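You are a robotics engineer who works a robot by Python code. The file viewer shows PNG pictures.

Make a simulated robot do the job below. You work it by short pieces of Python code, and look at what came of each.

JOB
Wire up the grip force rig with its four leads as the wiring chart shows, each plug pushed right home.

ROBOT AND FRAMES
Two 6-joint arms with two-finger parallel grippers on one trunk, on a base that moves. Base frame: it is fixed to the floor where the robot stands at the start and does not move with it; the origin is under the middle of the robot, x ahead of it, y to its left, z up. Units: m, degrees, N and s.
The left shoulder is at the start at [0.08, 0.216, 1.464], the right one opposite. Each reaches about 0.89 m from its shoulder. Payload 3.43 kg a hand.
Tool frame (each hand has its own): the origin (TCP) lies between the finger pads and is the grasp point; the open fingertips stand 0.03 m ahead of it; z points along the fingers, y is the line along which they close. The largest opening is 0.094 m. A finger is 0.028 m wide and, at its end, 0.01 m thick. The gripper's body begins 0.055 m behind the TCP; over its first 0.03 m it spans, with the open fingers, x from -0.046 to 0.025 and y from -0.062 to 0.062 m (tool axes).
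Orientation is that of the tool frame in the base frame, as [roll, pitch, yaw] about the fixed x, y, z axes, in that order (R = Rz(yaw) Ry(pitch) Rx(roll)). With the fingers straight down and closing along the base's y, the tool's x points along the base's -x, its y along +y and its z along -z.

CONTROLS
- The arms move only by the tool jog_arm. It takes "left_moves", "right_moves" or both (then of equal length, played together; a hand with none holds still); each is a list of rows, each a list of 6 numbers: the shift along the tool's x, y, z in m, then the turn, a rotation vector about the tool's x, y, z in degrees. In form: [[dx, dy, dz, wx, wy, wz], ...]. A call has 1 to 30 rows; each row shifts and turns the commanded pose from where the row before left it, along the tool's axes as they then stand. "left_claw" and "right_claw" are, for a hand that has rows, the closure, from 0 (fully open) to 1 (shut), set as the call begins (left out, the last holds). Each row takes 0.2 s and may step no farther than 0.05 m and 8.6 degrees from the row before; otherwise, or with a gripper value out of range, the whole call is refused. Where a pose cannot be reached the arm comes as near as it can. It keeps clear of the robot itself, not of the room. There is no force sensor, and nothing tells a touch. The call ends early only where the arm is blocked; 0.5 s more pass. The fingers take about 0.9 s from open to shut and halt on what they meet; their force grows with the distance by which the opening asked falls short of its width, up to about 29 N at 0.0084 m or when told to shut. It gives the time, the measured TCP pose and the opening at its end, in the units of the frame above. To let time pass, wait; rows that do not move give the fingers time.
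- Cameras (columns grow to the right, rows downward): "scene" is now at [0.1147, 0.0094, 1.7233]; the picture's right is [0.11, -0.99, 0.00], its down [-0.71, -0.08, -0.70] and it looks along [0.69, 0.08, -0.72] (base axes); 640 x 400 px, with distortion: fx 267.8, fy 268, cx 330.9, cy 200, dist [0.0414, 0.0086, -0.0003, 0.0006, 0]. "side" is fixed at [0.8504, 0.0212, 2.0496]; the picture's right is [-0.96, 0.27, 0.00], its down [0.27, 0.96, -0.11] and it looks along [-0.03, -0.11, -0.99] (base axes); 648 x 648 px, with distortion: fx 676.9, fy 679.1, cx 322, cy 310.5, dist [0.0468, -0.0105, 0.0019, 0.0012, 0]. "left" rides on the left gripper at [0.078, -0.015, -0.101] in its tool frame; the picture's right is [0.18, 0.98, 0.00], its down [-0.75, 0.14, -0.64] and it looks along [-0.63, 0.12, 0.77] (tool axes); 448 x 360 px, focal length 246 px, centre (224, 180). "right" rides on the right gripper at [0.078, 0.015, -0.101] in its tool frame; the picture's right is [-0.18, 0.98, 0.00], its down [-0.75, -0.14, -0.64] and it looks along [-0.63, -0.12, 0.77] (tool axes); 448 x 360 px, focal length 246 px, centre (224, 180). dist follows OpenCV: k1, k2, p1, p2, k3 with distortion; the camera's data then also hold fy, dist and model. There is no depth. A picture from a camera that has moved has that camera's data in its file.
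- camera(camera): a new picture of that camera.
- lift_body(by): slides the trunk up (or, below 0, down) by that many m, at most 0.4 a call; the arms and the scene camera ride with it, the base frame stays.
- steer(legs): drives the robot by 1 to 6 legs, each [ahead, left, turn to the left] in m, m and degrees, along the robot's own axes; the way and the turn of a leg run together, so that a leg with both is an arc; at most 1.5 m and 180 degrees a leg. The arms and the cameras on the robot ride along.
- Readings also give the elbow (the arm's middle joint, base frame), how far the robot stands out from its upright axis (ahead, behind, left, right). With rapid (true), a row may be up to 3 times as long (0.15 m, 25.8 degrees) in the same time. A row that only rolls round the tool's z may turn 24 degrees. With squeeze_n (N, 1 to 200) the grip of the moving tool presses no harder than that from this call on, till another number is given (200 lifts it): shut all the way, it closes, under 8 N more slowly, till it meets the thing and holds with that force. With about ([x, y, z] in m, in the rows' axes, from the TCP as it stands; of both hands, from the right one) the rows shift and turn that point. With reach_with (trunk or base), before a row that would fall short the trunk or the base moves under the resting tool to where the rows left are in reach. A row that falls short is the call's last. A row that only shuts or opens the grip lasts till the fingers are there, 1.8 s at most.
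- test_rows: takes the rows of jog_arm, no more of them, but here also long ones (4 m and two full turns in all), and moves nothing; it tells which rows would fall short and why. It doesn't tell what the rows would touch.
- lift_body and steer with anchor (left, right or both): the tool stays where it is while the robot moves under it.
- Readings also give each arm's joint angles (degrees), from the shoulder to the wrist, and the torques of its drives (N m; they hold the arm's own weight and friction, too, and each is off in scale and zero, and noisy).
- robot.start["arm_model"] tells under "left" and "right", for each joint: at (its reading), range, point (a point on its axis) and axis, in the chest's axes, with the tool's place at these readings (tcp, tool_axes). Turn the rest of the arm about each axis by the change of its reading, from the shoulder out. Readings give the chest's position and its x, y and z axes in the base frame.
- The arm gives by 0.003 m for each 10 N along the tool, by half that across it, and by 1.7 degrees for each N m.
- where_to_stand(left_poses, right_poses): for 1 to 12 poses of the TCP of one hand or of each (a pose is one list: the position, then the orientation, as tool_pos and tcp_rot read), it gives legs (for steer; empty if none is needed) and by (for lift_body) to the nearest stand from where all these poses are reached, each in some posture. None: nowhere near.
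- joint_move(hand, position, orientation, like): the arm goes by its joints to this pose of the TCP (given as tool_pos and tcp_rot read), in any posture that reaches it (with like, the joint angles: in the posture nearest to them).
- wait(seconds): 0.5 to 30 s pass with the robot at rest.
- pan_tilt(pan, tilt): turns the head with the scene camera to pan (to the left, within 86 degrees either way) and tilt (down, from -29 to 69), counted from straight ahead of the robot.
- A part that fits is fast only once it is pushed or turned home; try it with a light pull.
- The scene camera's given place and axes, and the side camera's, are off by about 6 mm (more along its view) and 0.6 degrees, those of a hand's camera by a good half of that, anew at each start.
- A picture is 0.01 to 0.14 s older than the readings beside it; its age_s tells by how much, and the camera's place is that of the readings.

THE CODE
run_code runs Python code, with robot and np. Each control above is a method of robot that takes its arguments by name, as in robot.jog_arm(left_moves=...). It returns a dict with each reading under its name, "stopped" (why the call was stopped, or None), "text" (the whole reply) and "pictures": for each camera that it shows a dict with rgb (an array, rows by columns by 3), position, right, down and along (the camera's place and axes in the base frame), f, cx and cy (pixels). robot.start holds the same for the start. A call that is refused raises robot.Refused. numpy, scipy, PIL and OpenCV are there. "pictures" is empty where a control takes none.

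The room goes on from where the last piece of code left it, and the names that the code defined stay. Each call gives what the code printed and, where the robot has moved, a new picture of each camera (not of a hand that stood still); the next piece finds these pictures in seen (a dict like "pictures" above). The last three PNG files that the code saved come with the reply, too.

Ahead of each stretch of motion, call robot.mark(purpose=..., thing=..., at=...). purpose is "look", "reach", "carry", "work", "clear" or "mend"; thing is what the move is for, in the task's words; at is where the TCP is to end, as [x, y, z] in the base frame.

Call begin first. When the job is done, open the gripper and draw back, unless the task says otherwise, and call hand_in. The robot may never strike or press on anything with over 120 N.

Request:
begin()

```text
The code runs in /workdir/runs/start0.
t: 0.0
left_tool_pos: [0.5548, 0.2412, 1.0312]
left_tcp_rot: [180.0, 0.0, 180.0]
left_opening: 0.0941
left_joint angles: [3.1, 22.0, 0.0, 92.0, 0.0, -114.0, -3.1]
left_joint torques: [-0.6, 12.24, -2.52, 9.88, 0.12, -0.02, 0.18]
left_elbow: [0.2527, 0.2235, 1.143]
right_tool_pos: [0.466, -0.1722, 0.962]
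right_tcp_rot: [-179.9, 0.1, -179.8]
right_opening: 0.094
right_joint angles: [-6.4, 5.9, 0.0, 101.7, 0.0, -107.5, 6.3]
right_joint torques: [0.34, 13.26, -0.06, 6.0, 0.08, -0.03, -0.01]
right_elbow: [0.1521, -0.2079, 1.1061]
trunk travel left (down, up): [-0.795, 0.045]
robot x, y, heading: [-0.0004, -0.003, -0.1]
stands out: [0.601, 0.332, 0.305, 0.304]
chest position: [0.0007, -0.0003, 1.4646]
chest axes: [[1.0, 0.0, -0.0002], [0.0, 1.0, 0.0], [0.0002, 0.0, 1.0]]
head pan, tilt: [6.3, 45.7]
at 0 s; pictures: scene, right, left, side
```

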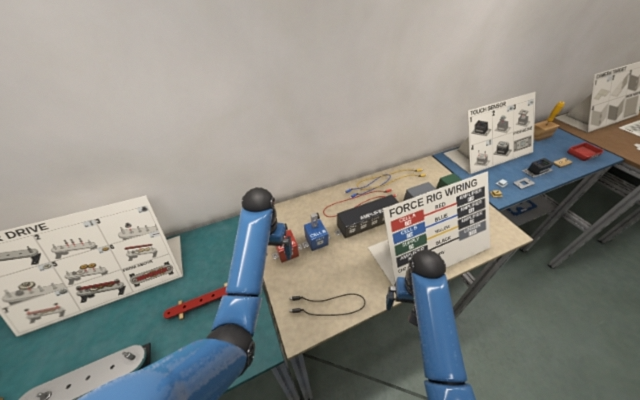

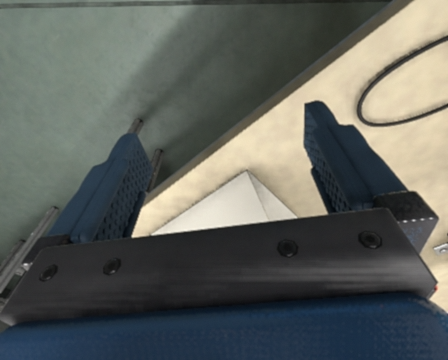

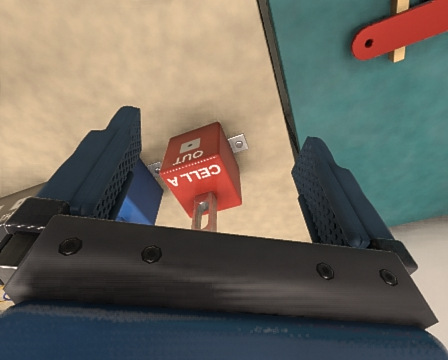

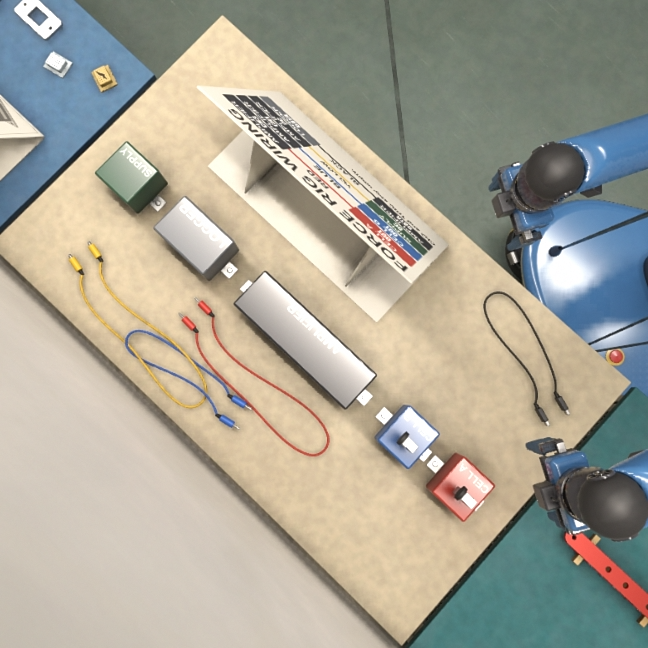

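```python
import numpy as np, cv2, os
from PIL import Image
print(robot.start.keys())
P=robot.start['pictures']
for k,v in P.items():
    print(k,{a:(b if a!='rgb' else b.shape) for a,b in v.items()})
def zoom(img,box,s,name):
    x0,y0,x1,y1=box
    im=Image.fromarray(img[y0:y1,x0:x1]).resize((int((x1-x0)*s),int((y1-y0)*s)),Image.LANCZOS)
    im.save(name); return im
zoom(P['scene']['rgb'],(250,140,540,330),4,'a.png')
zoom(P['side']['rgb'],(0,60,400,470),2.6,'b.png')
zoom(P['side']['rgb'],(300,230,648,560),3,'c.png')
print(robot.start['arm_model'])
print(os.getcwd(), os.listdir('.'))
```

```text
dict_keys(['stopped', 'text', 't', 'left_tool_pos', 'left_tcp_rot', 'left_opening', 'left_joint angles', 'left_joint torques', 'left_elbow', 'right_tool_pos', 'right_tcp_rot', 'right_opening', 'right_joint angles', 'right_joint torques', 'right_elbow', 'trunk travel left (down, up)', 'robot x, y, heading', 'stands out', 'chest position', 'chest axes', 'head pan, tilt', 'pictures', 'arm_model'])
scene {'position': array([0.1147, 0.0094, 1.7233]), 'right': array([ 0.1105, -0.9939,  0.    ]), 'down': array([-0.7119, -0.0791, -0.6978]), 'along': array([ 0.6935,  0.0771, -0.7163]), 'f': 267.8, 'cx': 330.9, 'cy': 200.0, 'fy': 268.0, 'dist': array([ 0.0414,  0.0086, -0.0003,  0.0006,  0.    ]), 'model': 'radial', 'age_s': 0.025, 'rgb': (400, 640, 3)}
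right {'position': array([ 0.3888, -0.1583,  1.063 ]), 'right': array([ 1.823e-01,  9.833e-01, -4.000e-04]), 'down': array([ 0.7521, -0.1391,  0.6442]), 'along': array([ 0.6334, -0.1178, -0.7648]), 'f': 246.4, 'cx': 224.0, 'cy': 180.0, 'age_s': 0.031, 'rgb': (360, 448, 3)}
left {'position': array([0.4773, 0.2263, 1.1318]), 'right': array([-1.832e-01,  9.831e-01,  4.000e-04]), 'down': array([0.7533, 0.1402, 0.6425]), 'along': array([ 0.6316,  0.118 , -0.7663]), 'f': 246.4, 'cx': 224.0, 'cy': 180.0, 'age_s': 0.017, 'rgb': (360, 448, 3)}
side {'position': array([0.8504, 0.0212, 2.0496]), 'right': array([-0.9632,  0.2689,  0.    ]), 'down': array([ 0.2671,  0.9569, -0.1138]), 'along': array([-0.0306, -0.1097, -0.9935]), 'f': 676.9, 'cx': 322.0, 'cy': 310.5, 'fy': 679.1, 'dist': array([ 0.0468, -0.0105,  0.0019,  0.0012,  0.    ]), 'model': 'radial', 'age_s': 0.027, 'rgb': (648, 648, 3)}
{'left': {'at': [3.05, 21.95, 0.0, 92.02, 0.0, -113.98, -3.05], 'range': [[-107.0, 107.0], [-66.0, 124.0], [0.0, 0.0], [2.0, 147.0], [-164.0, 164.0], [-115.0, 115.0], [-172.0, 172.0]], 'point': [[0.0796, 0.2156, 0.1021], [0.0797, 0.2156, 0.0002], [0.1203, 0.2178, -0.1006], [0.2493, 0.2247, -0.3221], [0.3571, 0.2304, -0.3145], [0.5541, 0.2409, -0.2268], [0.5541, 0.2409, -0.2968]], 'axis': [[-0.0002, 0.0, 1.0], [0.0533, -0.9986, 0.0], [0.0, 0.0, 0.0], [0.0533, -0.9986, 0.0], [-0.9123, -0.0487, -0.4066], [0.0533, -0.9986, 0.0], [-0.0002, -0.0001, 1.0]], 'slides': [False, False, False, False, False, False, False], 'tcp': [0.5541, 0.2409, -0.4318], 'tool_axes': [[-1.0, 0.0, -0.0002], [0.0, 1.0, 0.0001], [0.0002, 0.0001, -1.0]]}, 'right': {'at': [-6.39, 5.94, 0.0, 101.68, -0.05, -107.52, 6.26], 'range': [[-107.0, 107.0], [-66.0, 124.0], [0.0, 0.0], [2.0, 147.0], [-164.0, 164.0], [-115.0, 115.0], [-172.0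, 172.0]], 'point': [[0.0796, -0.2157, 0.1021], [0.0797, -0.2157, 0.0002], [0.0909, -0.2144, -0.1079], [0.1536, -0.2074, -0.3564], [0.261, -0.1954, -0.3609], [0.4655, -0.1725, -0.2955], [0.4657, -0.1725, -0.3655]], 'axis': [[0.0002, 0.0, -1.0], [0.1112, -0.9938, 0.0], [0.0, 0.0, 0.0], [0.1112, -0.9938, 0.0], [0.9471, 0.106, 0.303], [0.111, -0.9938, 0.0008], [0.0022, -0.0005, -1.0]], 'slides': [False, False, False, False, False, False, False], 'tcp': [0.466, -0.1726, -0.5005], 'tool_axes': [[-1.0, -0.002, -0.0022], [-0.002, 1.0, -0.0005], [0.0022, -0.0005, -1.0]]}}
/workdir/runs/start0 ['now.json', '.link', '.new', 'a.png', '.mark', 'c.png', '.shown', 'printed.txt', 'pics', 'b.png']
at 0 s; pictures: a.png, b.png, c.png
```

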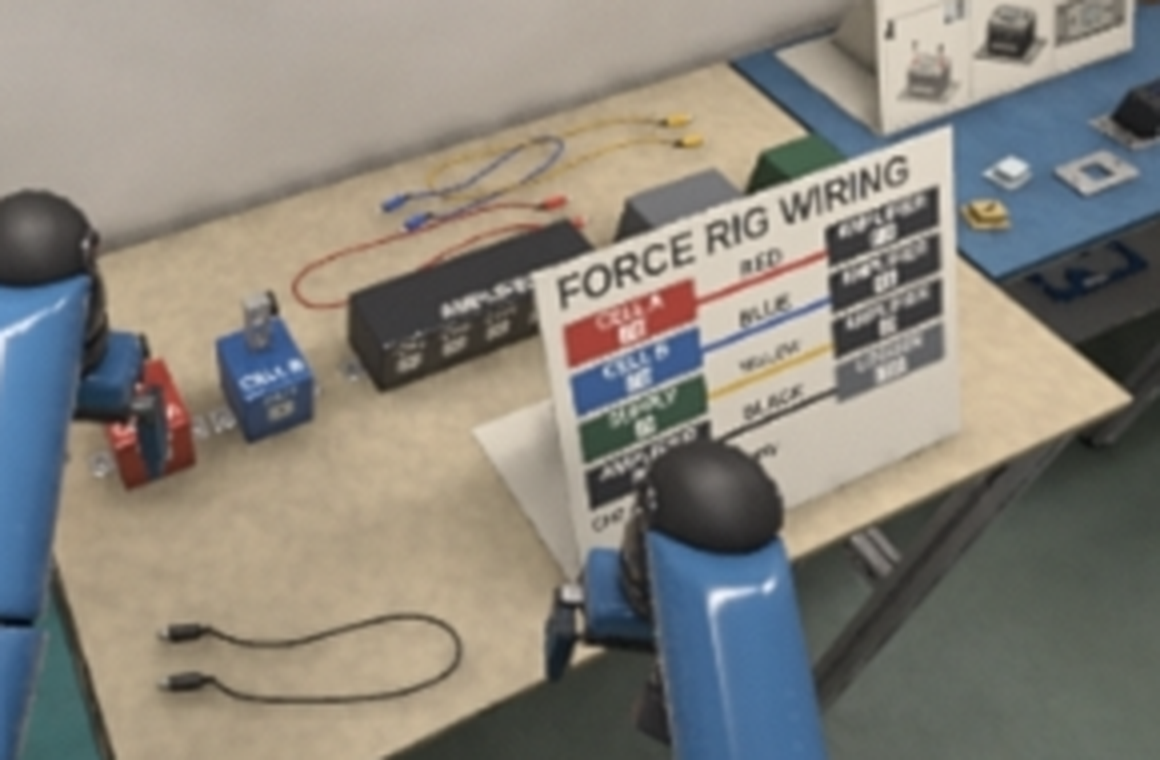

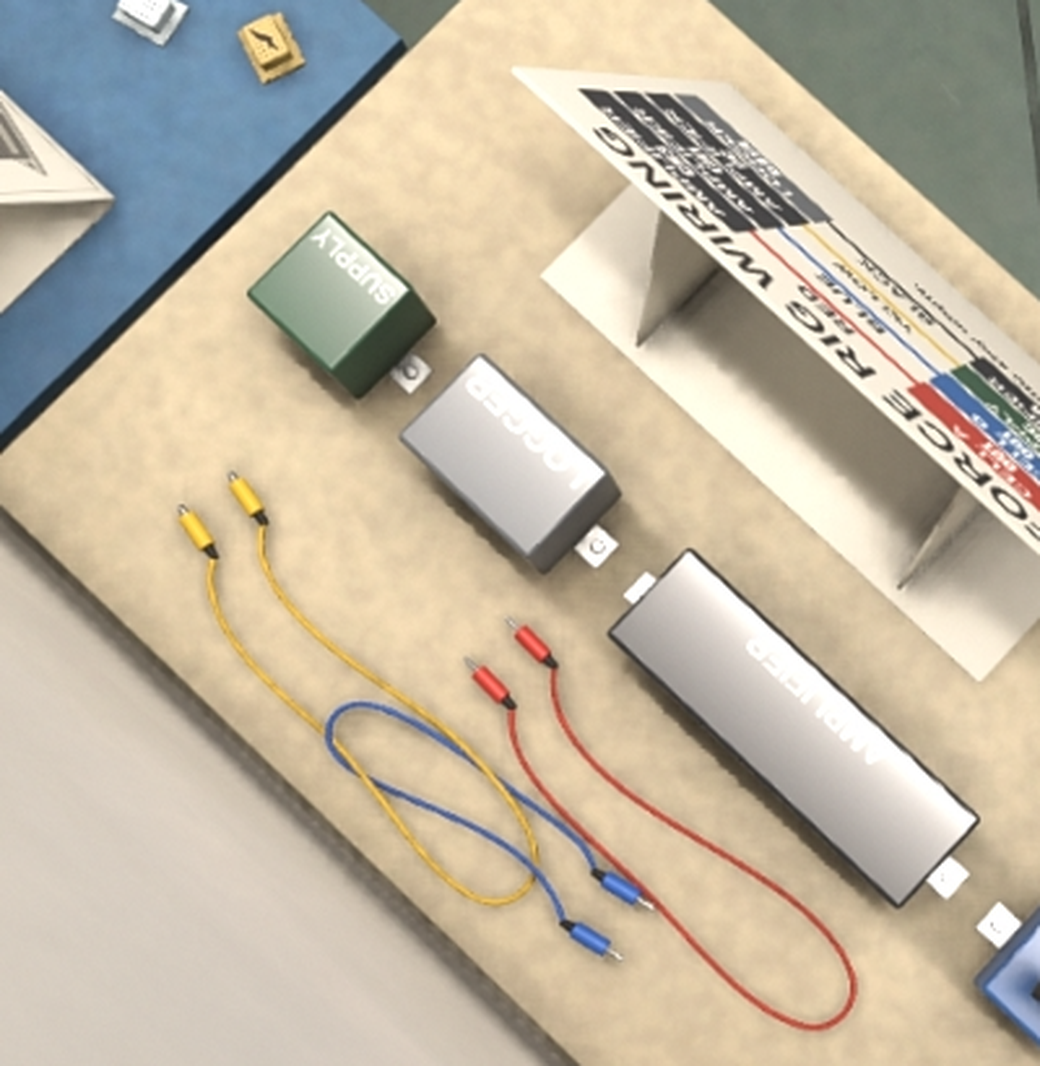

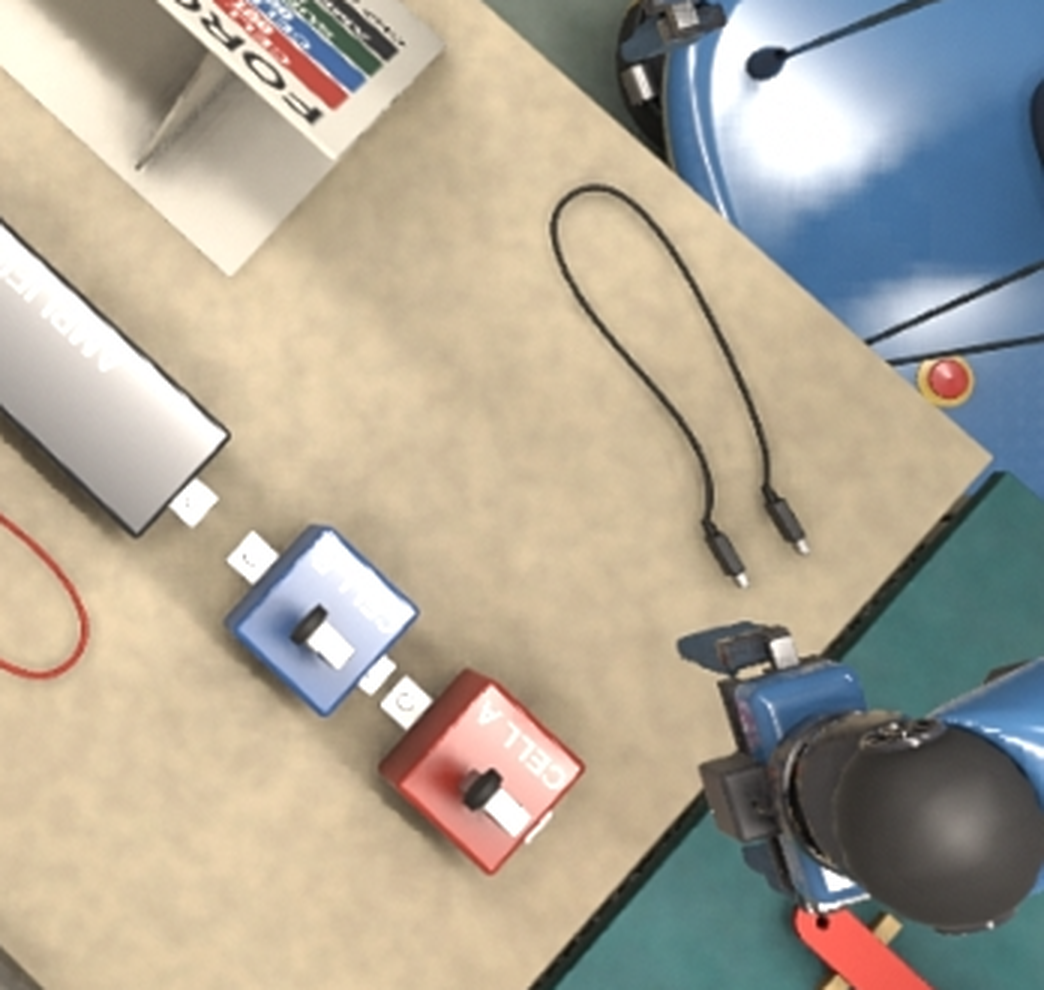

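```python
from scipy.spatial.transform import Rotation as Rot
def K(c): return np.array([[c['f'],0,c['cx']],[0,c.get('fy',c['f']),c['cy']],[0,0,1.]])
def ray(c,uv):
    uv=np.array(uv,float)
    if 'dist' in c and c['dist'] is not None:
        n=cv2.undistortPoints(uv.reshape(1,1,2),K(c),np.array(c['dist'],float)).ravel()
    else: n=np.array([(uv[0]-c['cx'])/c['f'],(uv[1]-c['cy'])/c['f']])
    d=np.array(c['right'])*n[0]+np.array(c['down'])*n[1]+np.array(c['along'])
    return np.array(c['position'],float),d/np.linalg.norm(d)
def onz(c,uv,z):
    o,d=ray(c,uv); return o+d*(z-o[2])/d[2]
def proj(c,p):
    p=np.atleast_2d(np.array(p,float))-c['position']
    q=np.stack([p@c['right'],p@c['down'],p@c['along']],1)
    if 'dist' in c and c['dist'] is not None:
        r,_=cv2.projectPoints(q,np.zeros(3),np.zeros(3),K(c),np.array(c['dist'],float)); r=r.reshape(-1,2)
    else: r=q[:,:2]/q[:,2:]*c['f']+[c['cx'],c['cy']]
    return r[0] if len(r)==1 else r
def tri(*obs):
    A=np.zeros((3,3));b=np.zeros(3);R=[]
    for c,uv in obs:
        o,d=ray(c,uv);M=np.eye(3)-np.outer(d,d);A+=M;b+=M@o;R.append((o,M))
    p=np.linalg.solve(A,b); return p,[round(float(np.linalg.norm(M@(p-o))),4) for o,M in R]
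np.set_printoptions(precision=4,suppress=True,linewidth=160)
S0=P['scene'];D0=P['side']
def A(u,v): return (250+u/4-.375,140+v/4-.375)
def B(u,v): return (u/2.6-.3,60+v/2.6-.3)
def C(u,v): return (300+u/3-.33,230+v/3-.33)
print('corner front right',tri((S0,A(1132,398)),(D0,(222,16))))
print('corner back right',tri((S0,A(728,63)),(D0,B(-3,462))))
print('corner front left',tri((S0,(287,358)),(D0,C(992,458))))
print('black plug 1',tri((S0,A(185,632)),(D0,C(725,555))))
print('black plug 2',tri((S0,A(185,682)),(D0,C(787,522))))
print('yellow',tri((S0,A(678,121)),(D0,B(196,530))),tri((S0,A(690,142)),(D0,B(246,497))))
print('blue',tri((S0,A(395,203)),(D0,B(590,938))),tri((S0,A(417,221)),(D0,B(622,888))))
print('red',tri((S0,A(552,203)),(D0,B(491,683))))
print('chart top left',tri((S0,A(533,272)),(D0,C(335,158))))
print('chart top right',tri((S0,A(951,126)),(D0,B(513,68))))
print('chart bot right',tri((S0,A(959,432)),(D0,B(745,86))))
print('chart base back left',tri((S0,A(474,430)),(D0,C(231,274))))
print('amp top front-left',tri((S0,A(377,338)),(D0,C(229,435))))
print('amp top back-left',tri((S0,A(348,293)),(D0,C(136,535))))
print('amp top back-right',tri((S0,A(570,220)),(D0,B(609,633))))
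```

```text
corner front right (array([ 0.844 , -0.7041,  0.8386]), [0.0046, 0.0046])
corner back right (array([ 1.3293, -0.3895,  0.8666]), [0.0011, 0.0011])
corner front left (array([0.3226, 0.1584, 0.835 ]), [0.0029, 0.0029])
black plug 1 (array([0.4944, 0.168 , 0.8499]), [0.0016, 0.0016])
black plug 2 (array([0.4541, 0.1595, 0.8496]), [0.0017, 0.0017])
yellow (array([ 1.2147, -0.3133,  0.8551]), [0.003, 0.003]) (array([ 1.1771, -0.3254,  0.8536]), [0.0015, 0.0015])
blue (array([1.0248, 0.0289, 0.8571]), [0.0006, 0.0006]) (array([0.9956, 0.0023, 0.8591]), [0.0011, 0.0011])
red (array([ 1.0468, -0.154 ,  0.8553]), [0.0, 0.0])
chart top left (array([ 0.6906, -0.0874,  1.113 ]), [0.0007, 0.0007])
chart top right (array([ 0.9073, -0.4493,  1.1106]), [0.004, 0.004])
chart bot right (array([ 0.7685, -0.5182,  0.8573]), [0.0037, 0.0037])
chart base back left (array([ 0.7245, -0.0679,  0.8473]), [0.0006, 0.0006])
amp top front-left (array([0.7589, 0.0275, 0.9327]), [0.0041, 0.0041])
amp top back-left (array([0.8224, 0.0636, 0.9213]), [0.0015, 0.0015])
amp top back-right (array([ 0.955 , -0.1579,  0.9178]), [0.0023, 0.0023])
at 0 s; pictures: none, as the robot has not moved
```

```python
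ZT=0.847
fl=onz(D0,C(992,458),ZT); fr=onz(D0,(222,16),ZT); br=onz(D0,B(-3,462),ZT); bl=onz(D0,(403,646),ZT)
print(fl,fr,br,bl)
for a,b in((fl,fr),(bl,br),(fl,bl),(fr,br)): print(np.degrees(np.arctan2(*(b-a)[[1,0]])),np.linalg.norm(b-a))
TH=np.radians(31.3)
eU=np.array([np.cos(TH),np.sin(TH),0]);eV=np.array([-np.sin(TH),np.cos(TH),0]);eZ=np.array([0,0,1.])
O=np.array([fl[0],fl[1],0])
def T(p): p=np.array(p)-O; return np.array([p@eU,p@eV,p[2]])
def W(u,v,z): return O+u*eU+v*eV+z*eZ
def rect(c,z,ur=(-0.1,0.7),vr=(0.1,-1.1),s=1000,name='r.png',grid=.1):
    us=np.linspace(ur[1],ur[0],int(abs(ur[1]-ur[0])*s));vs=np.linspace(vr[0],vr[1],int(abs(vr[1]-vr[0])*s))
    V,U=np.meshgrid(vs,us)
    pts=O+U[...,None]*eU+V[...,None]*eV+z*eZ
    uv=proj(c,pts.reshape(-1,3)).reshape(U.shape+(2,)).astype(np.float32)
    im=cv2.remap(c['rgb'],uv[...,0],uv[...,1],cv2.INTER_CUBIC)
    im=np.ascontiguousarray(im)
    if grid:
        for u in np.arange(np.ceil(ur[0]/grid)*grid,ur[1],grid):
            y=int((ur[1]-u)*s); cv2.line(im,(0,y),(12,y),(255,0,255),1); cv2.putText(im,'%.2f'%u,(14,y+4),0,.4,(255,0,255),1)
            for v in np.arange(np.ceil(vr[1]/grid)*grid,vr[0],grid):
                x=int((vr[0]-v)*s); cv2.drawMarker(im,(x,y),(255,0,255),cv2.MARKER_CROSS,5)
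        for v in np.arange(np.ceil(vr[1]/grid)*grid,vr[0],grid):
            x=int((vr[0]-v)*s); cv2.putText(im,'%.2f'%v,(x-15,12),0,.4,(255,0,255),1)
    Image.fromarray(im).save(name); return im
rect(D0,ZT+.003,name='a.png',s=1100)
rect(D0,0.92,name='b.png',s=1100)
for n,p in dict(robot=[0,0,0],ctl=[ 0.6906, -0.0874,  1.113 ],ctr=[ 0.9073, -0.4493,  1.1106],cbr=[ 0.7685, -0.5182,  0.8573],L=robot.start['left_tool_pos'],R=robot.start['right_tool_pos']).items(): print(n,T(p))
```

```text
[0.3283 0.1541 0.847 ] [ 0.8451 -0.6938  0.847 ] [ 1.3372 -0.3951  0.847 ] [0.8344 0.4662 0.847 ]
-58.64010824971033 0.9930393175468345
-59.72087796772392 0.9972593792293742
31.654128690510028 0.5945779096629734
31.261446867322753 0.5757607411332558
robot [-0.3606  0.0388  0.    ]
ctl [ 0.1841 -0.3946  1.113 ]
ctr [ 0.1813 -0.8164  1.1106]
cbr [ 0.0269 -0.8032  0.8573]
L [ 0.2388 -0.0433  1.0312]
R [-0.0518 -0.3504  0.962 ]
at 0 s; pictures: a.png, b.png
```

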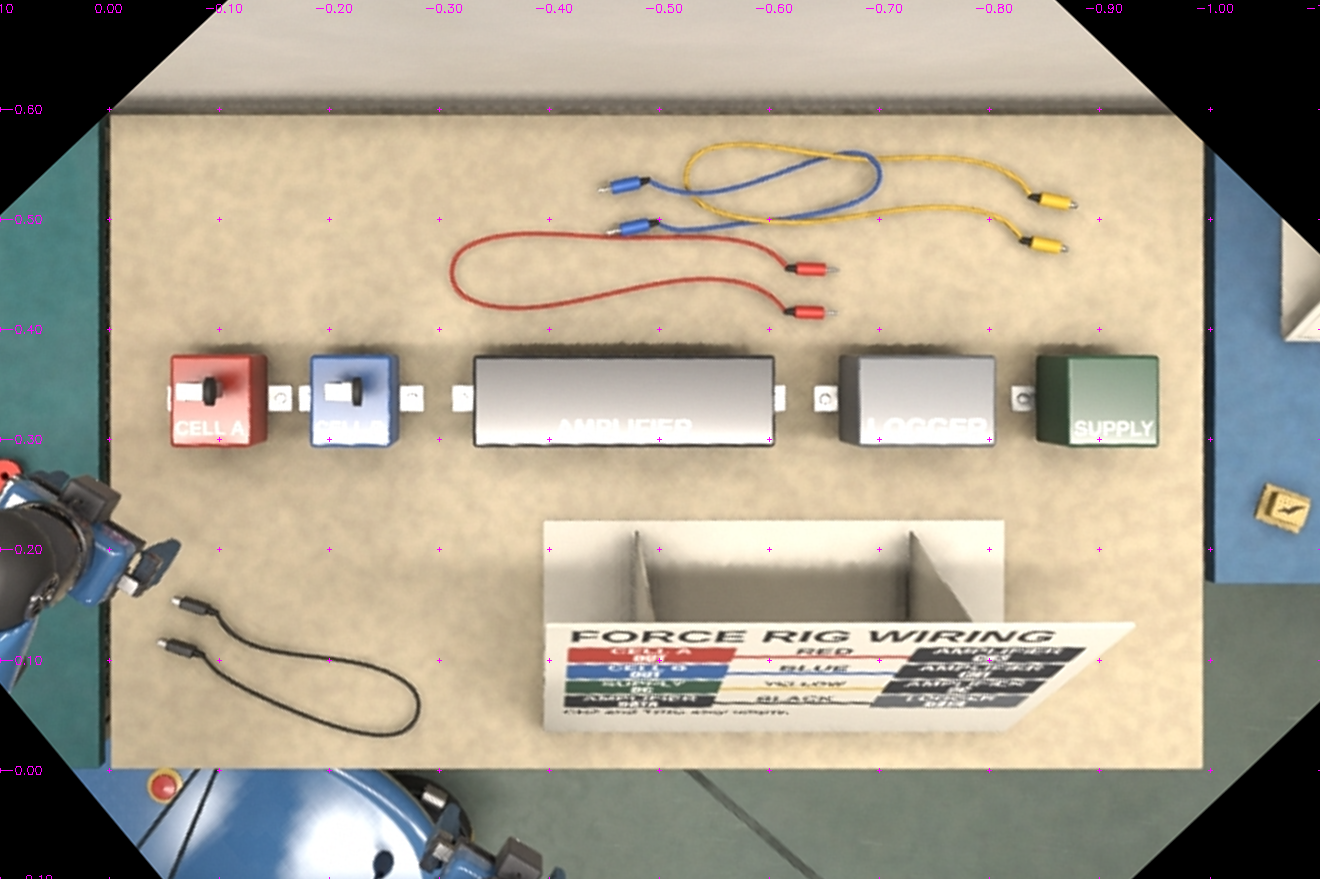

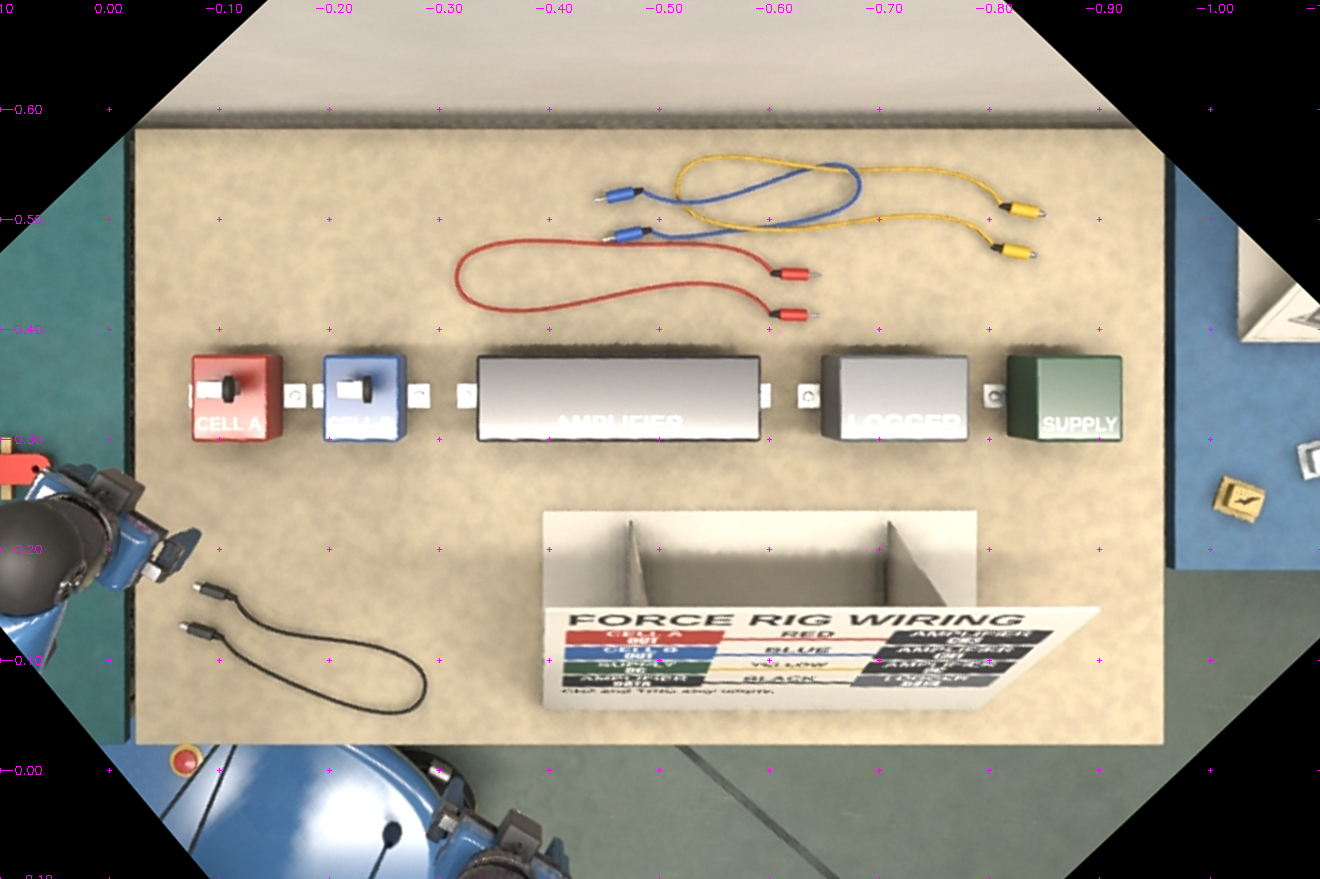

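```python
def shot(name,n=1):
    cs=[robot.camera(camera=name)['pictures'][name] for i in range(n)]
    c=dict(cs[-1]); c['rgb']=np.clip(np.mean([x['rgb'].astype(float) for x in cs],0)+.5,0,255).astype(np.uint8); return c
S1=shot('scene',6);D1=shot('side',6)
def plane(c,p0,ex,ey,w,h,s,interp=cv2.INTER_CUBIC):
    X,Y=np.meshgrid(np.arange(int(w*s))/s,np.arange(int(h*s))/s)
    pts=p0+X[...,None]*ex+Y[...,None]*ey
    uv=proj(c,pts.reshape(-1,3)).reshape(X.shape+(2,)).astype(np.float32)
    return cv2.remap(c['rgb'],uv[...,0],uv[...,1],interp)
p0=W(0.184,-0.385,1.113);ey=W(0.035,0,.85)-W(0.184,0,1.113);ey/=np.linalg.norm(ey)
a=plane(D1,p0-.01*ey,-eV,ey,.45,.32,1800);b=plane(S1,p0-.01*ey,-eV,ey,.45,.32,1800)
Image.fromarray(np.vstack([a,b])).save('a.png')
Image.fromarray(plane(S1,W(0.30,-0.05,0.96),-eV,-eZ,.45,.14,3000)).save('b.png')
zoom(S1['rgb'],(230,200,640,400),3,'c.png')
print(robot.camera(camera='side')['text'])
```

```text
taken
at 0 s; pictures: a.png, b.png, c.png
```

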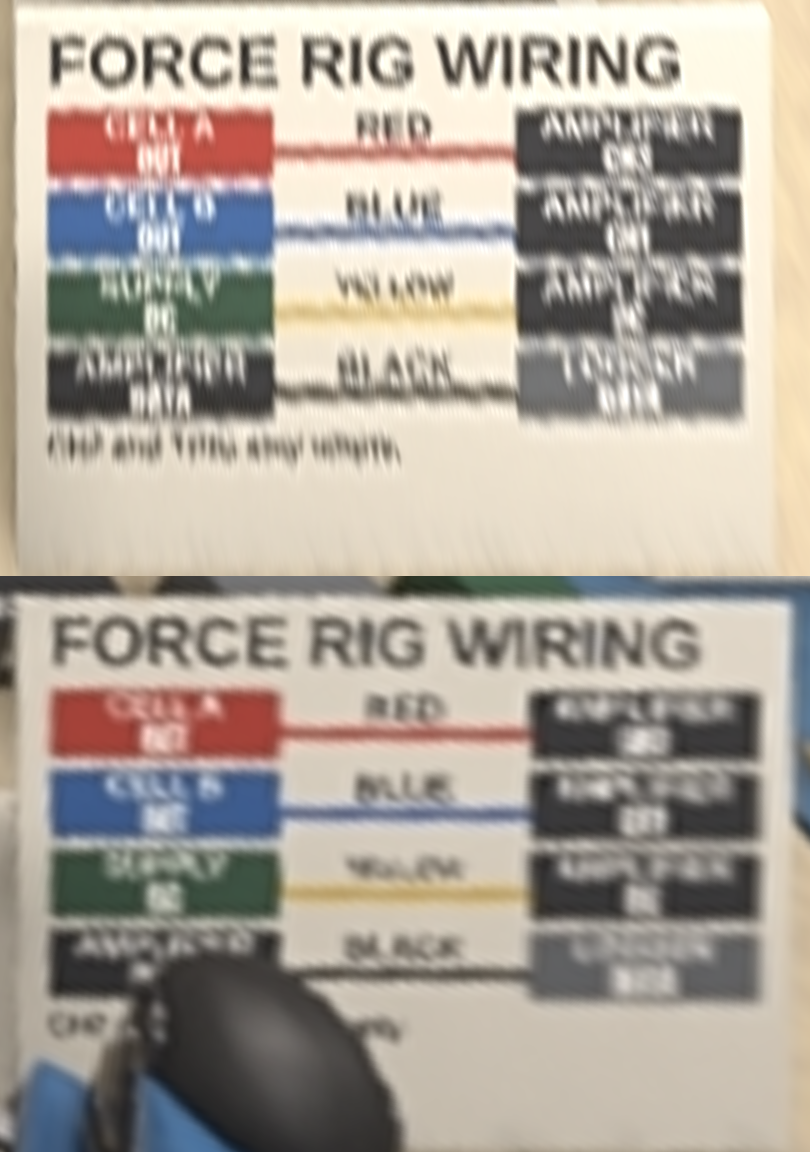

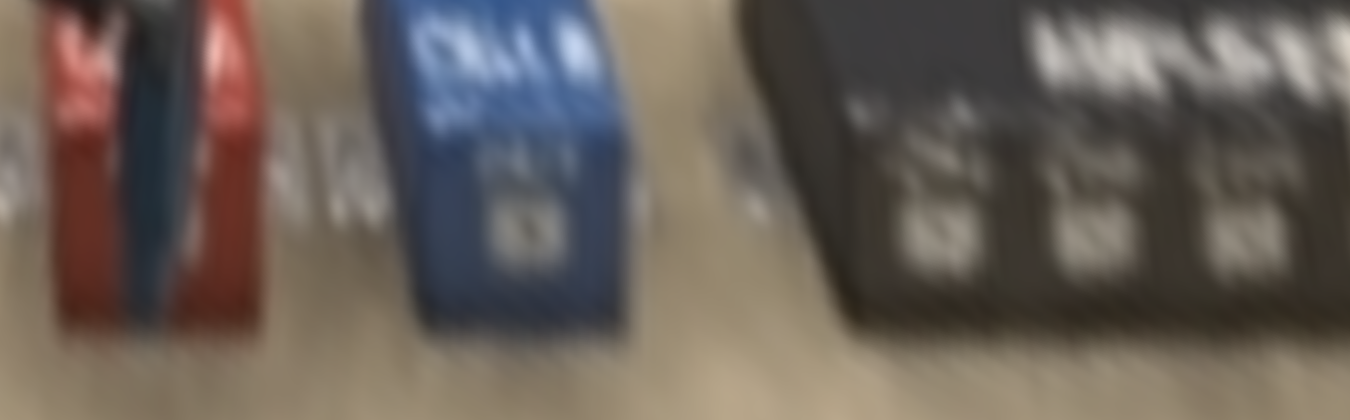

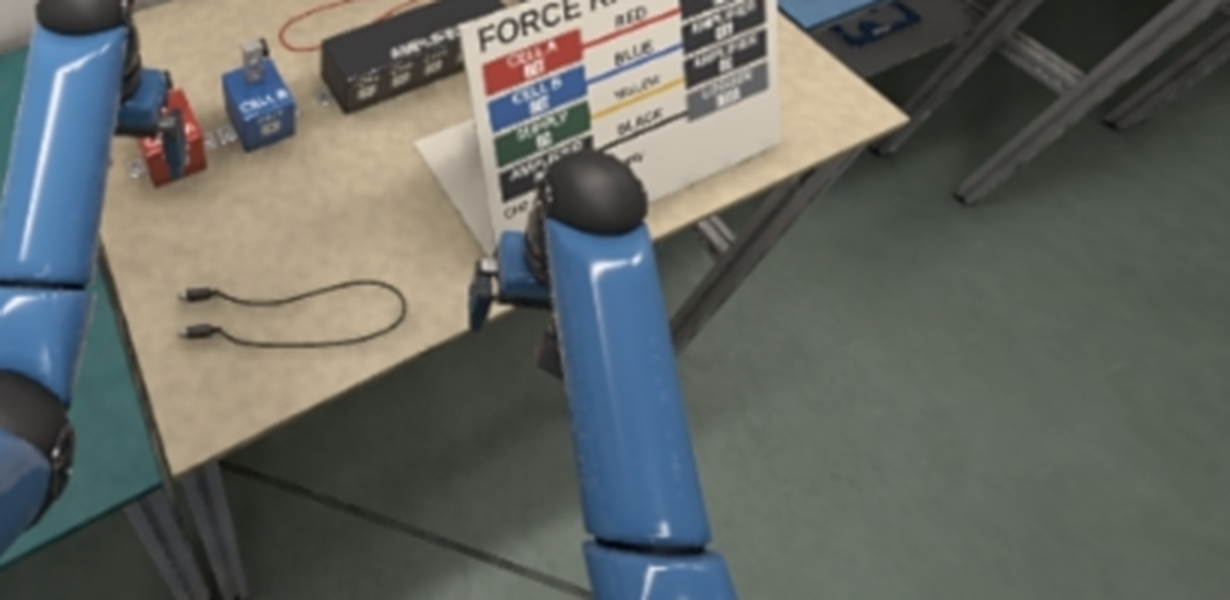

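```python
L1=shot('left',5);R1=shot('right',3)
zoom(L1['rgb'],(90,80,330,250),5,'a.png')
zoom(D1['rgb'],(470,120,648,270),6,'b.png')
zoom(D1['rgb'],(500,380,648,560),6,'c.png')
```

```text
at 0 s; pictures: a.png, b.png, c.png
```

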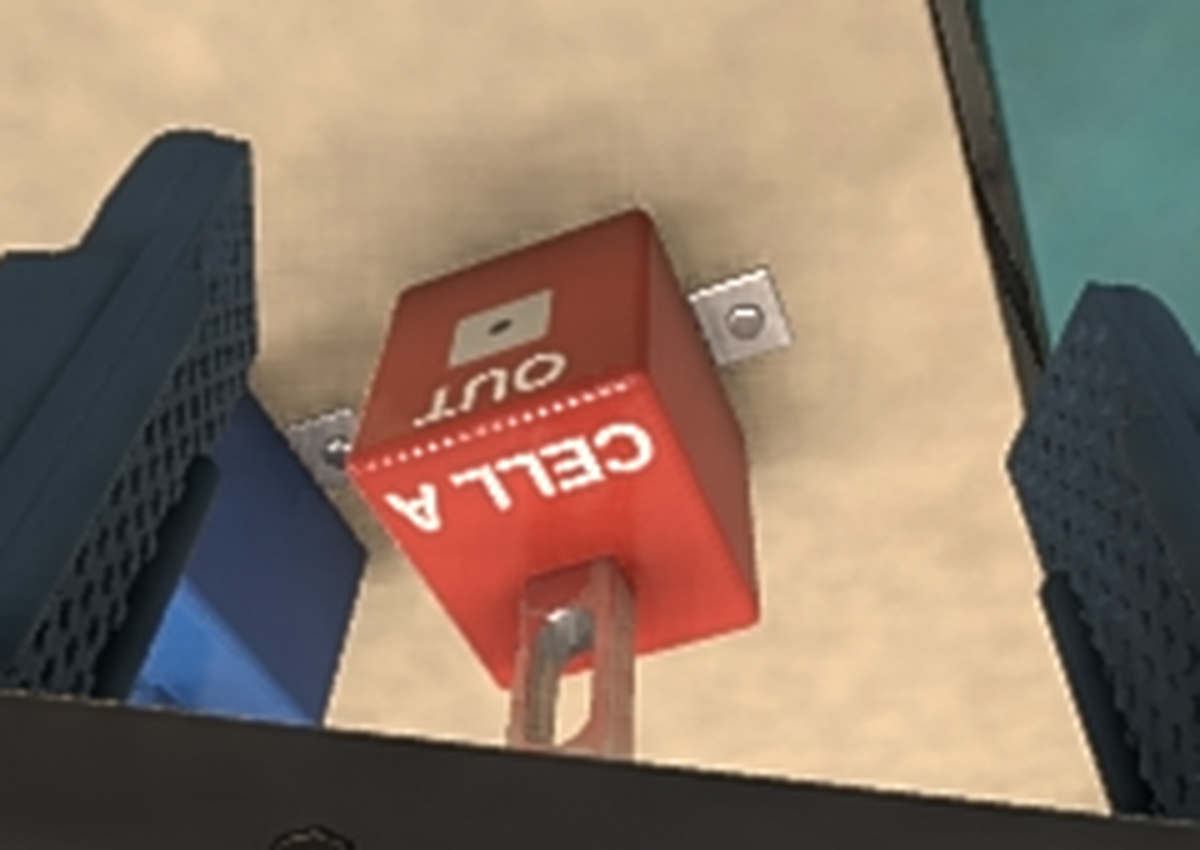

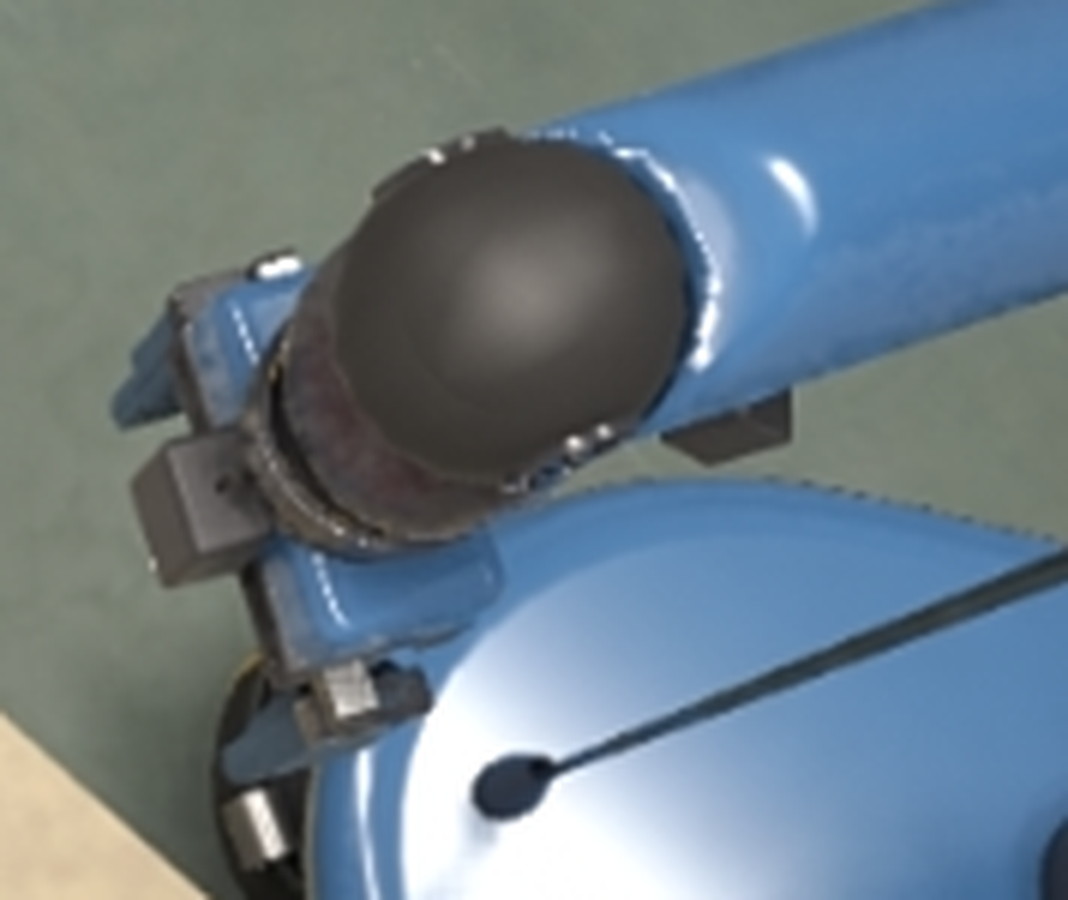

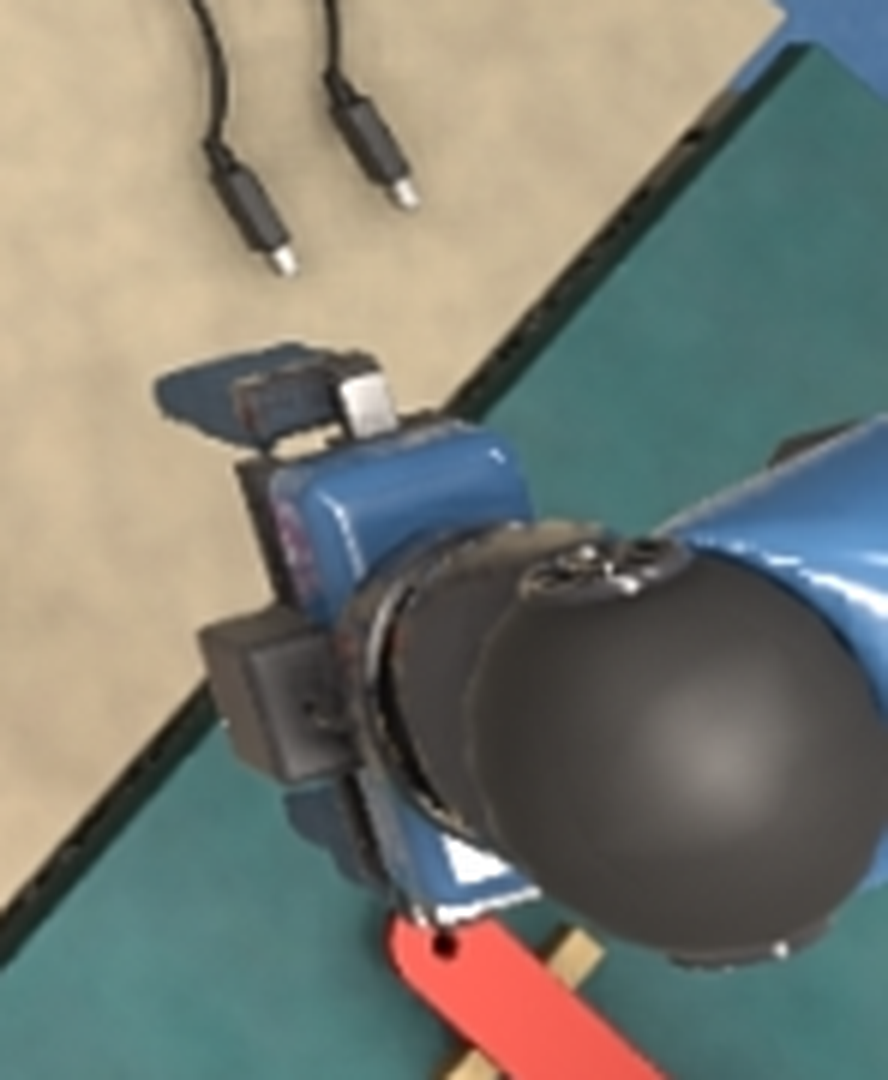

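```python
rect(D1,ZT+.005,ur=(0.39,0.6),vr=(-0.42,-0.74),s=4000,name='a.png',grid=.05)
rect(D1,ZT+.005,ur=(0.43,0.6),vr=(-0.74,-0.94),s=5000,name='b.png',grid=.05)
rect(D1,ZT+.005,ur=(0.05,0.2),vr=(-0.0,-0.2),s=5000,name='c.png',grid=.05);
```

```text
at 0 s; pictures: a.png, b.png, c.png
```

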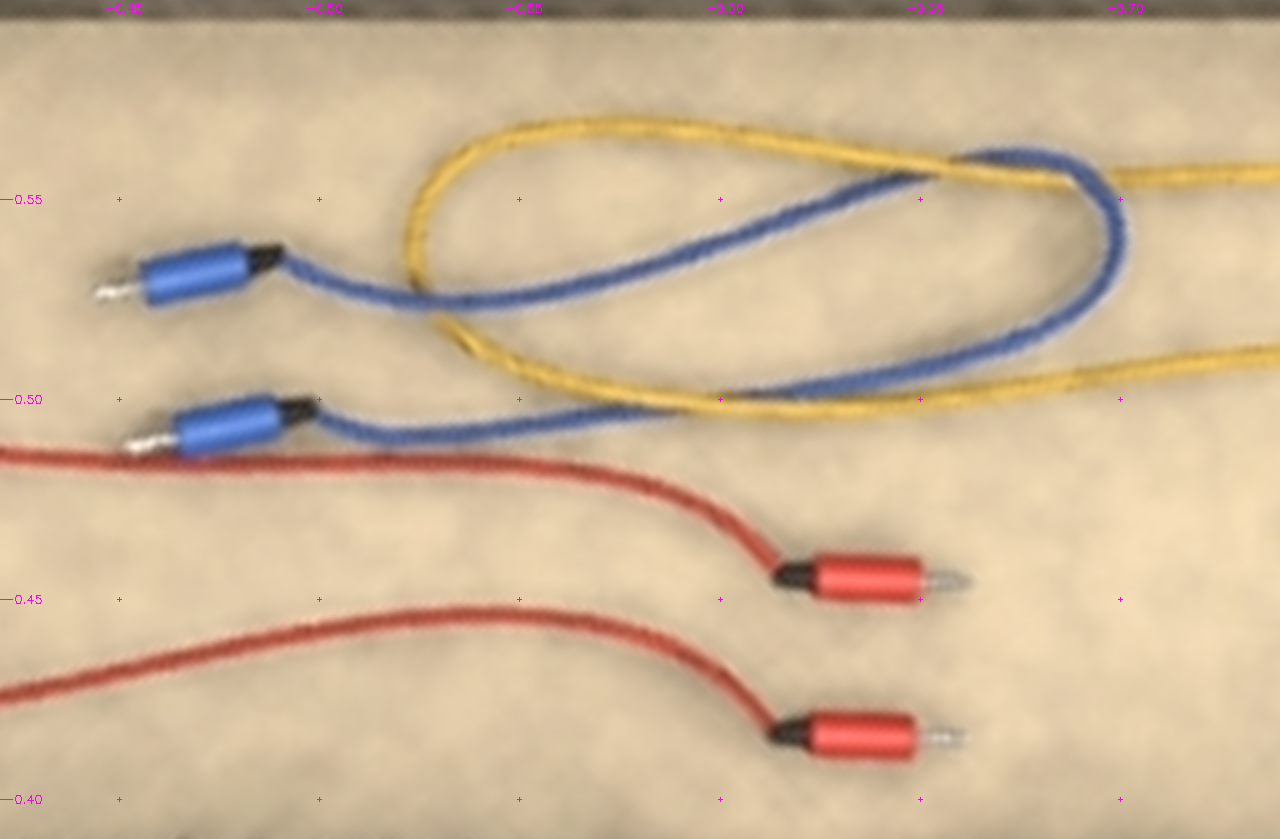

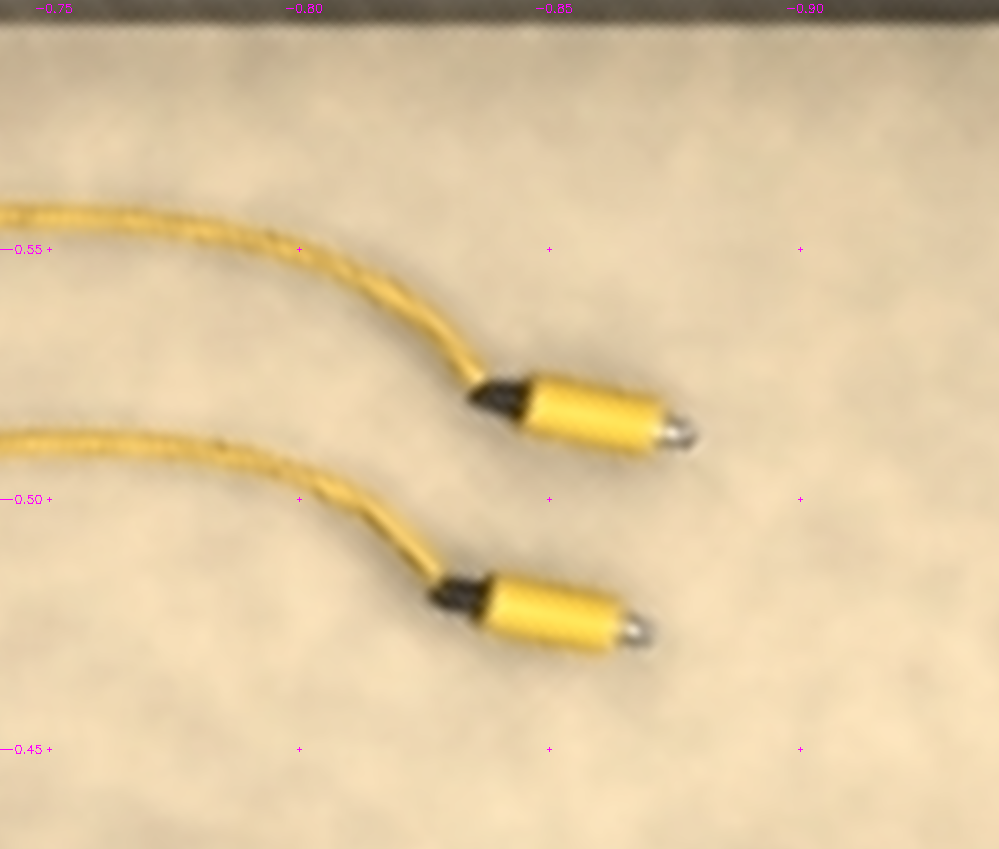

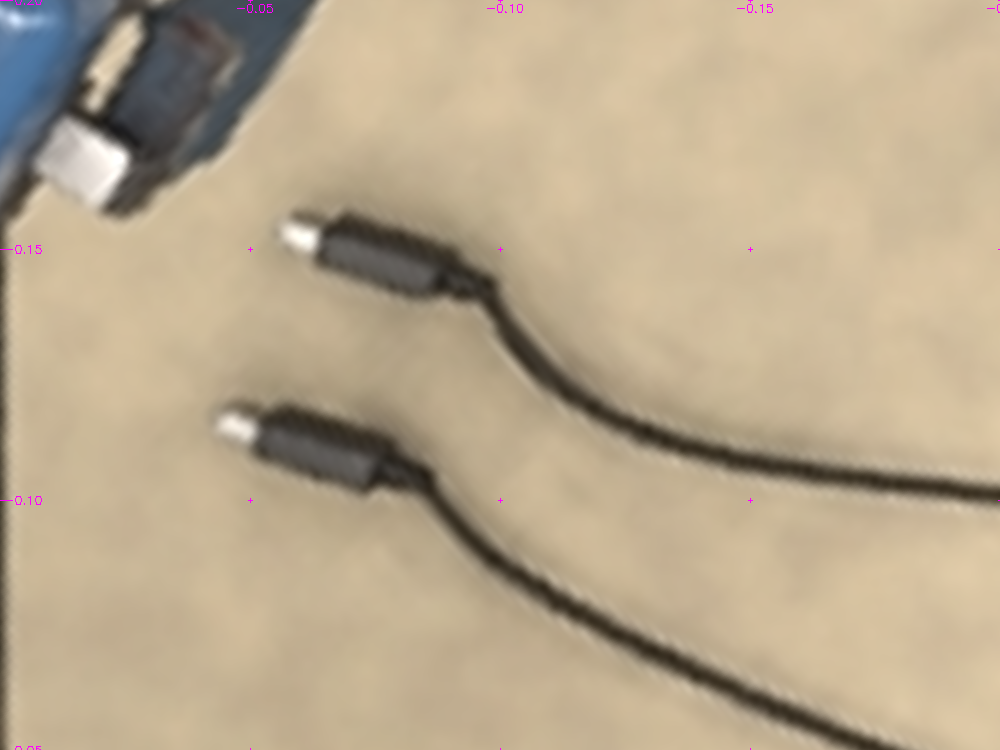

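```python
def Rm(rpy): return Rot.from_euler('xyz',rpy,degrees=True).as_matrix()
def pose(r,h='left'): return np.array(r[h+'_tool_pos'],float),Rm(r[h+'_tcp_rot'])
pL,RL=pose(robot.start)
print('cam in tool',RL.T@(L1['position']-pL),RL.T@L1['right'],RL.T@L1['down'],RL.T@L1['along'])
ims=[]
for y in(-0.047,0.047):
    im=plane(L1,pL+RL@np.array([-.03,y,.05]),RL[:,0],-RL[:,2],.06,.11,8000); im=np.clip(im.astype(float)*1.8,0,255).astype(np.uint8)
    for x in np.arange(-.02,.03,.01):
        for z in np.arange(-.05,.05,.01): cv2.drawMarker(im,(int((x+.03)*8000),int((.05-z)*8000)),(255,0,255) if abs(x)>1e-6 and abs(z)>1e-6 else (255,255,0),cv2.MARKER_CROSS,7)
    ims.append(im)
Image.fromarray(np.hstack(ims)).save('a.png')
def L(u,v): return (90+u/5-.4,80+v/5-.4)
for n,uv in dict(bl=(641,209),br=(400,291)).items(): print(n,T(onz(L1,L(*uv),0.847)))
def onu(c,uv,u):
    o,d=ray(c,uv); return o+d*(u-T(o)[0])/(d@eU)
for n,uv in dict(sock=(501,327),p1=(552,289),p2=(457,319),p3=(449,366),p4=(549,333),tl=(646,372),tr=(348,464),bl=(641,209),br=(400,291)).items(): print(n,T(onu(L1,L(*uv),0.30)))
AM=robot.start['arm_model']
def rod(a,t):
    a=np.array(a,float);n=np.linalg.norm(a)
    return np.eye(3) if n<1e-6 else Rot.from_rotvec(a/n*np.radians(t)).as_matrix()
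def fk(h,q):
    m=AM[h];R=np.eye(3);t=np.zeros(3);pts=[];axs=[]
    for i in range(7):
        p=np.array(m['point'][i]);pts.append(R@p+t);axs.append(R@np.array(m['axis'][i]))
        Ri=rod(m['axis'][i],q[i]-m['at'][i]);t=t+R@(p-Ri@p);R=R@Ri
    return R@np.array(m['tcp'])+t,R@np.array(m['tool_axes']).T,np.array(pts),np.array(axs)
for q in([0,0,0,0,0,0,0],[0,0,0,2,0,0,0],[0,0,0,15,0,0,0],[0,0,0,90,0,0,0]):
    p,R,pts,ax=fk('left',q);print(q,p,np.linalg.norm(pts[5]-pts[1]));print(pts)
print(R)
```

```text
cam in tool [ 0.0775 -0.0149 -0.1006] [ 0.1832  0.9831 -0.0004] [-0.7533  0.1402 -0.6425] [-0.6316  0.118   0.7663]
bl [ 0.2955 -0.0735  0.847 ]
br [ 0.2948 -0.1416  0.847 ]
sock [ 0.3    -0.1114  0.8742]
p1 [ 0.3    -0.0986  0.8638]
p2 [ 0.3    -0.1251  0.8626]
p3 [ 0.3    -0.124   0.8846]
p4 [ 0.3    -0.0977  0.8847]
tl [ 0.3    -0.0727  0.9141]
tr [ 0.3    -0.1451  0.913 ]
bl [ 0.3    -0.0755  0.8372]
br [ 0.3    -0.1466  0.8357]
[0, 0, 0, 0, 0, 0, 0] [ 0.0799  0.2156 -0.8848] 0.6800468744308898
[[ 0.0796  0.2156  0.1021]
 [ 0.0797  0.2156  0.0002]
 [ 0.0797  0.2156 -0.1085]
 [ 0.1168  0.2157 -0.3622]
 [ 0.0798  0.2156 -0.464 ]
 [ 0.0798  0.2156 -0.6798]
 [ 0.0798  0.2156 -0.7498]]
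[0, 0, 0, 2, 0, 0, 0] [ 0.0981  0.2156 -0.8858] 0.6812346915041129
[[ 0.0796  0.2156  0.1021]
 [ 0.0797  0.2156  0.0002]
 [ 0.0797  0.2156 -0.1085]
 [ 0.1168  0.2157 -0.3622]
 [ 0.0834  0.2156 -0.4652]
 [ 0.0909  0.2156 -0.6809]
 [ 0.0934  0.2156 -0.7509]]
[0, 0, 0, 15, 0, 0, 0] [ 0.2164  0.2156 -0.8766] 0.6839089287616642
[[ 0.0796  0.2156  0.1021]
 [ 0.0797  0.2156  0.0002]
 [ 0.0797  0.2156 -0.1085]
 [ 0.1168  0.2157 -0.3622]
 [ 0.1074  0.2156 -0.47  ]
 [ 0.1633  0.2156 -0.6786]
 [ 0.1814  0.2156 -0.7462]]
[0, 0, 0, 90, 0, 0, 0] [ 0.6394  0.2156 -0.3991] 0.5341108718588511
[[ 0.0796  0.2156  0.1021]
 [ 0.0797  0.2156  0.0002]
 [ 0.0797  0.2156 -0.1085]
 [ 0.1168  0.2157 -0.3622]
 [ 0.2185  0.2156 -0.3991]
 [ 0.4344  0.2156 -0.3991]
 [ 0.5044  0.2156 -0.3991]]
[[ 0.0004 -0.0002  1.    ]
 [ 0.0001  1.      0.0002]
 [-1.      0.0001  0.0004]]
at 0 s; pictures: a.png
```

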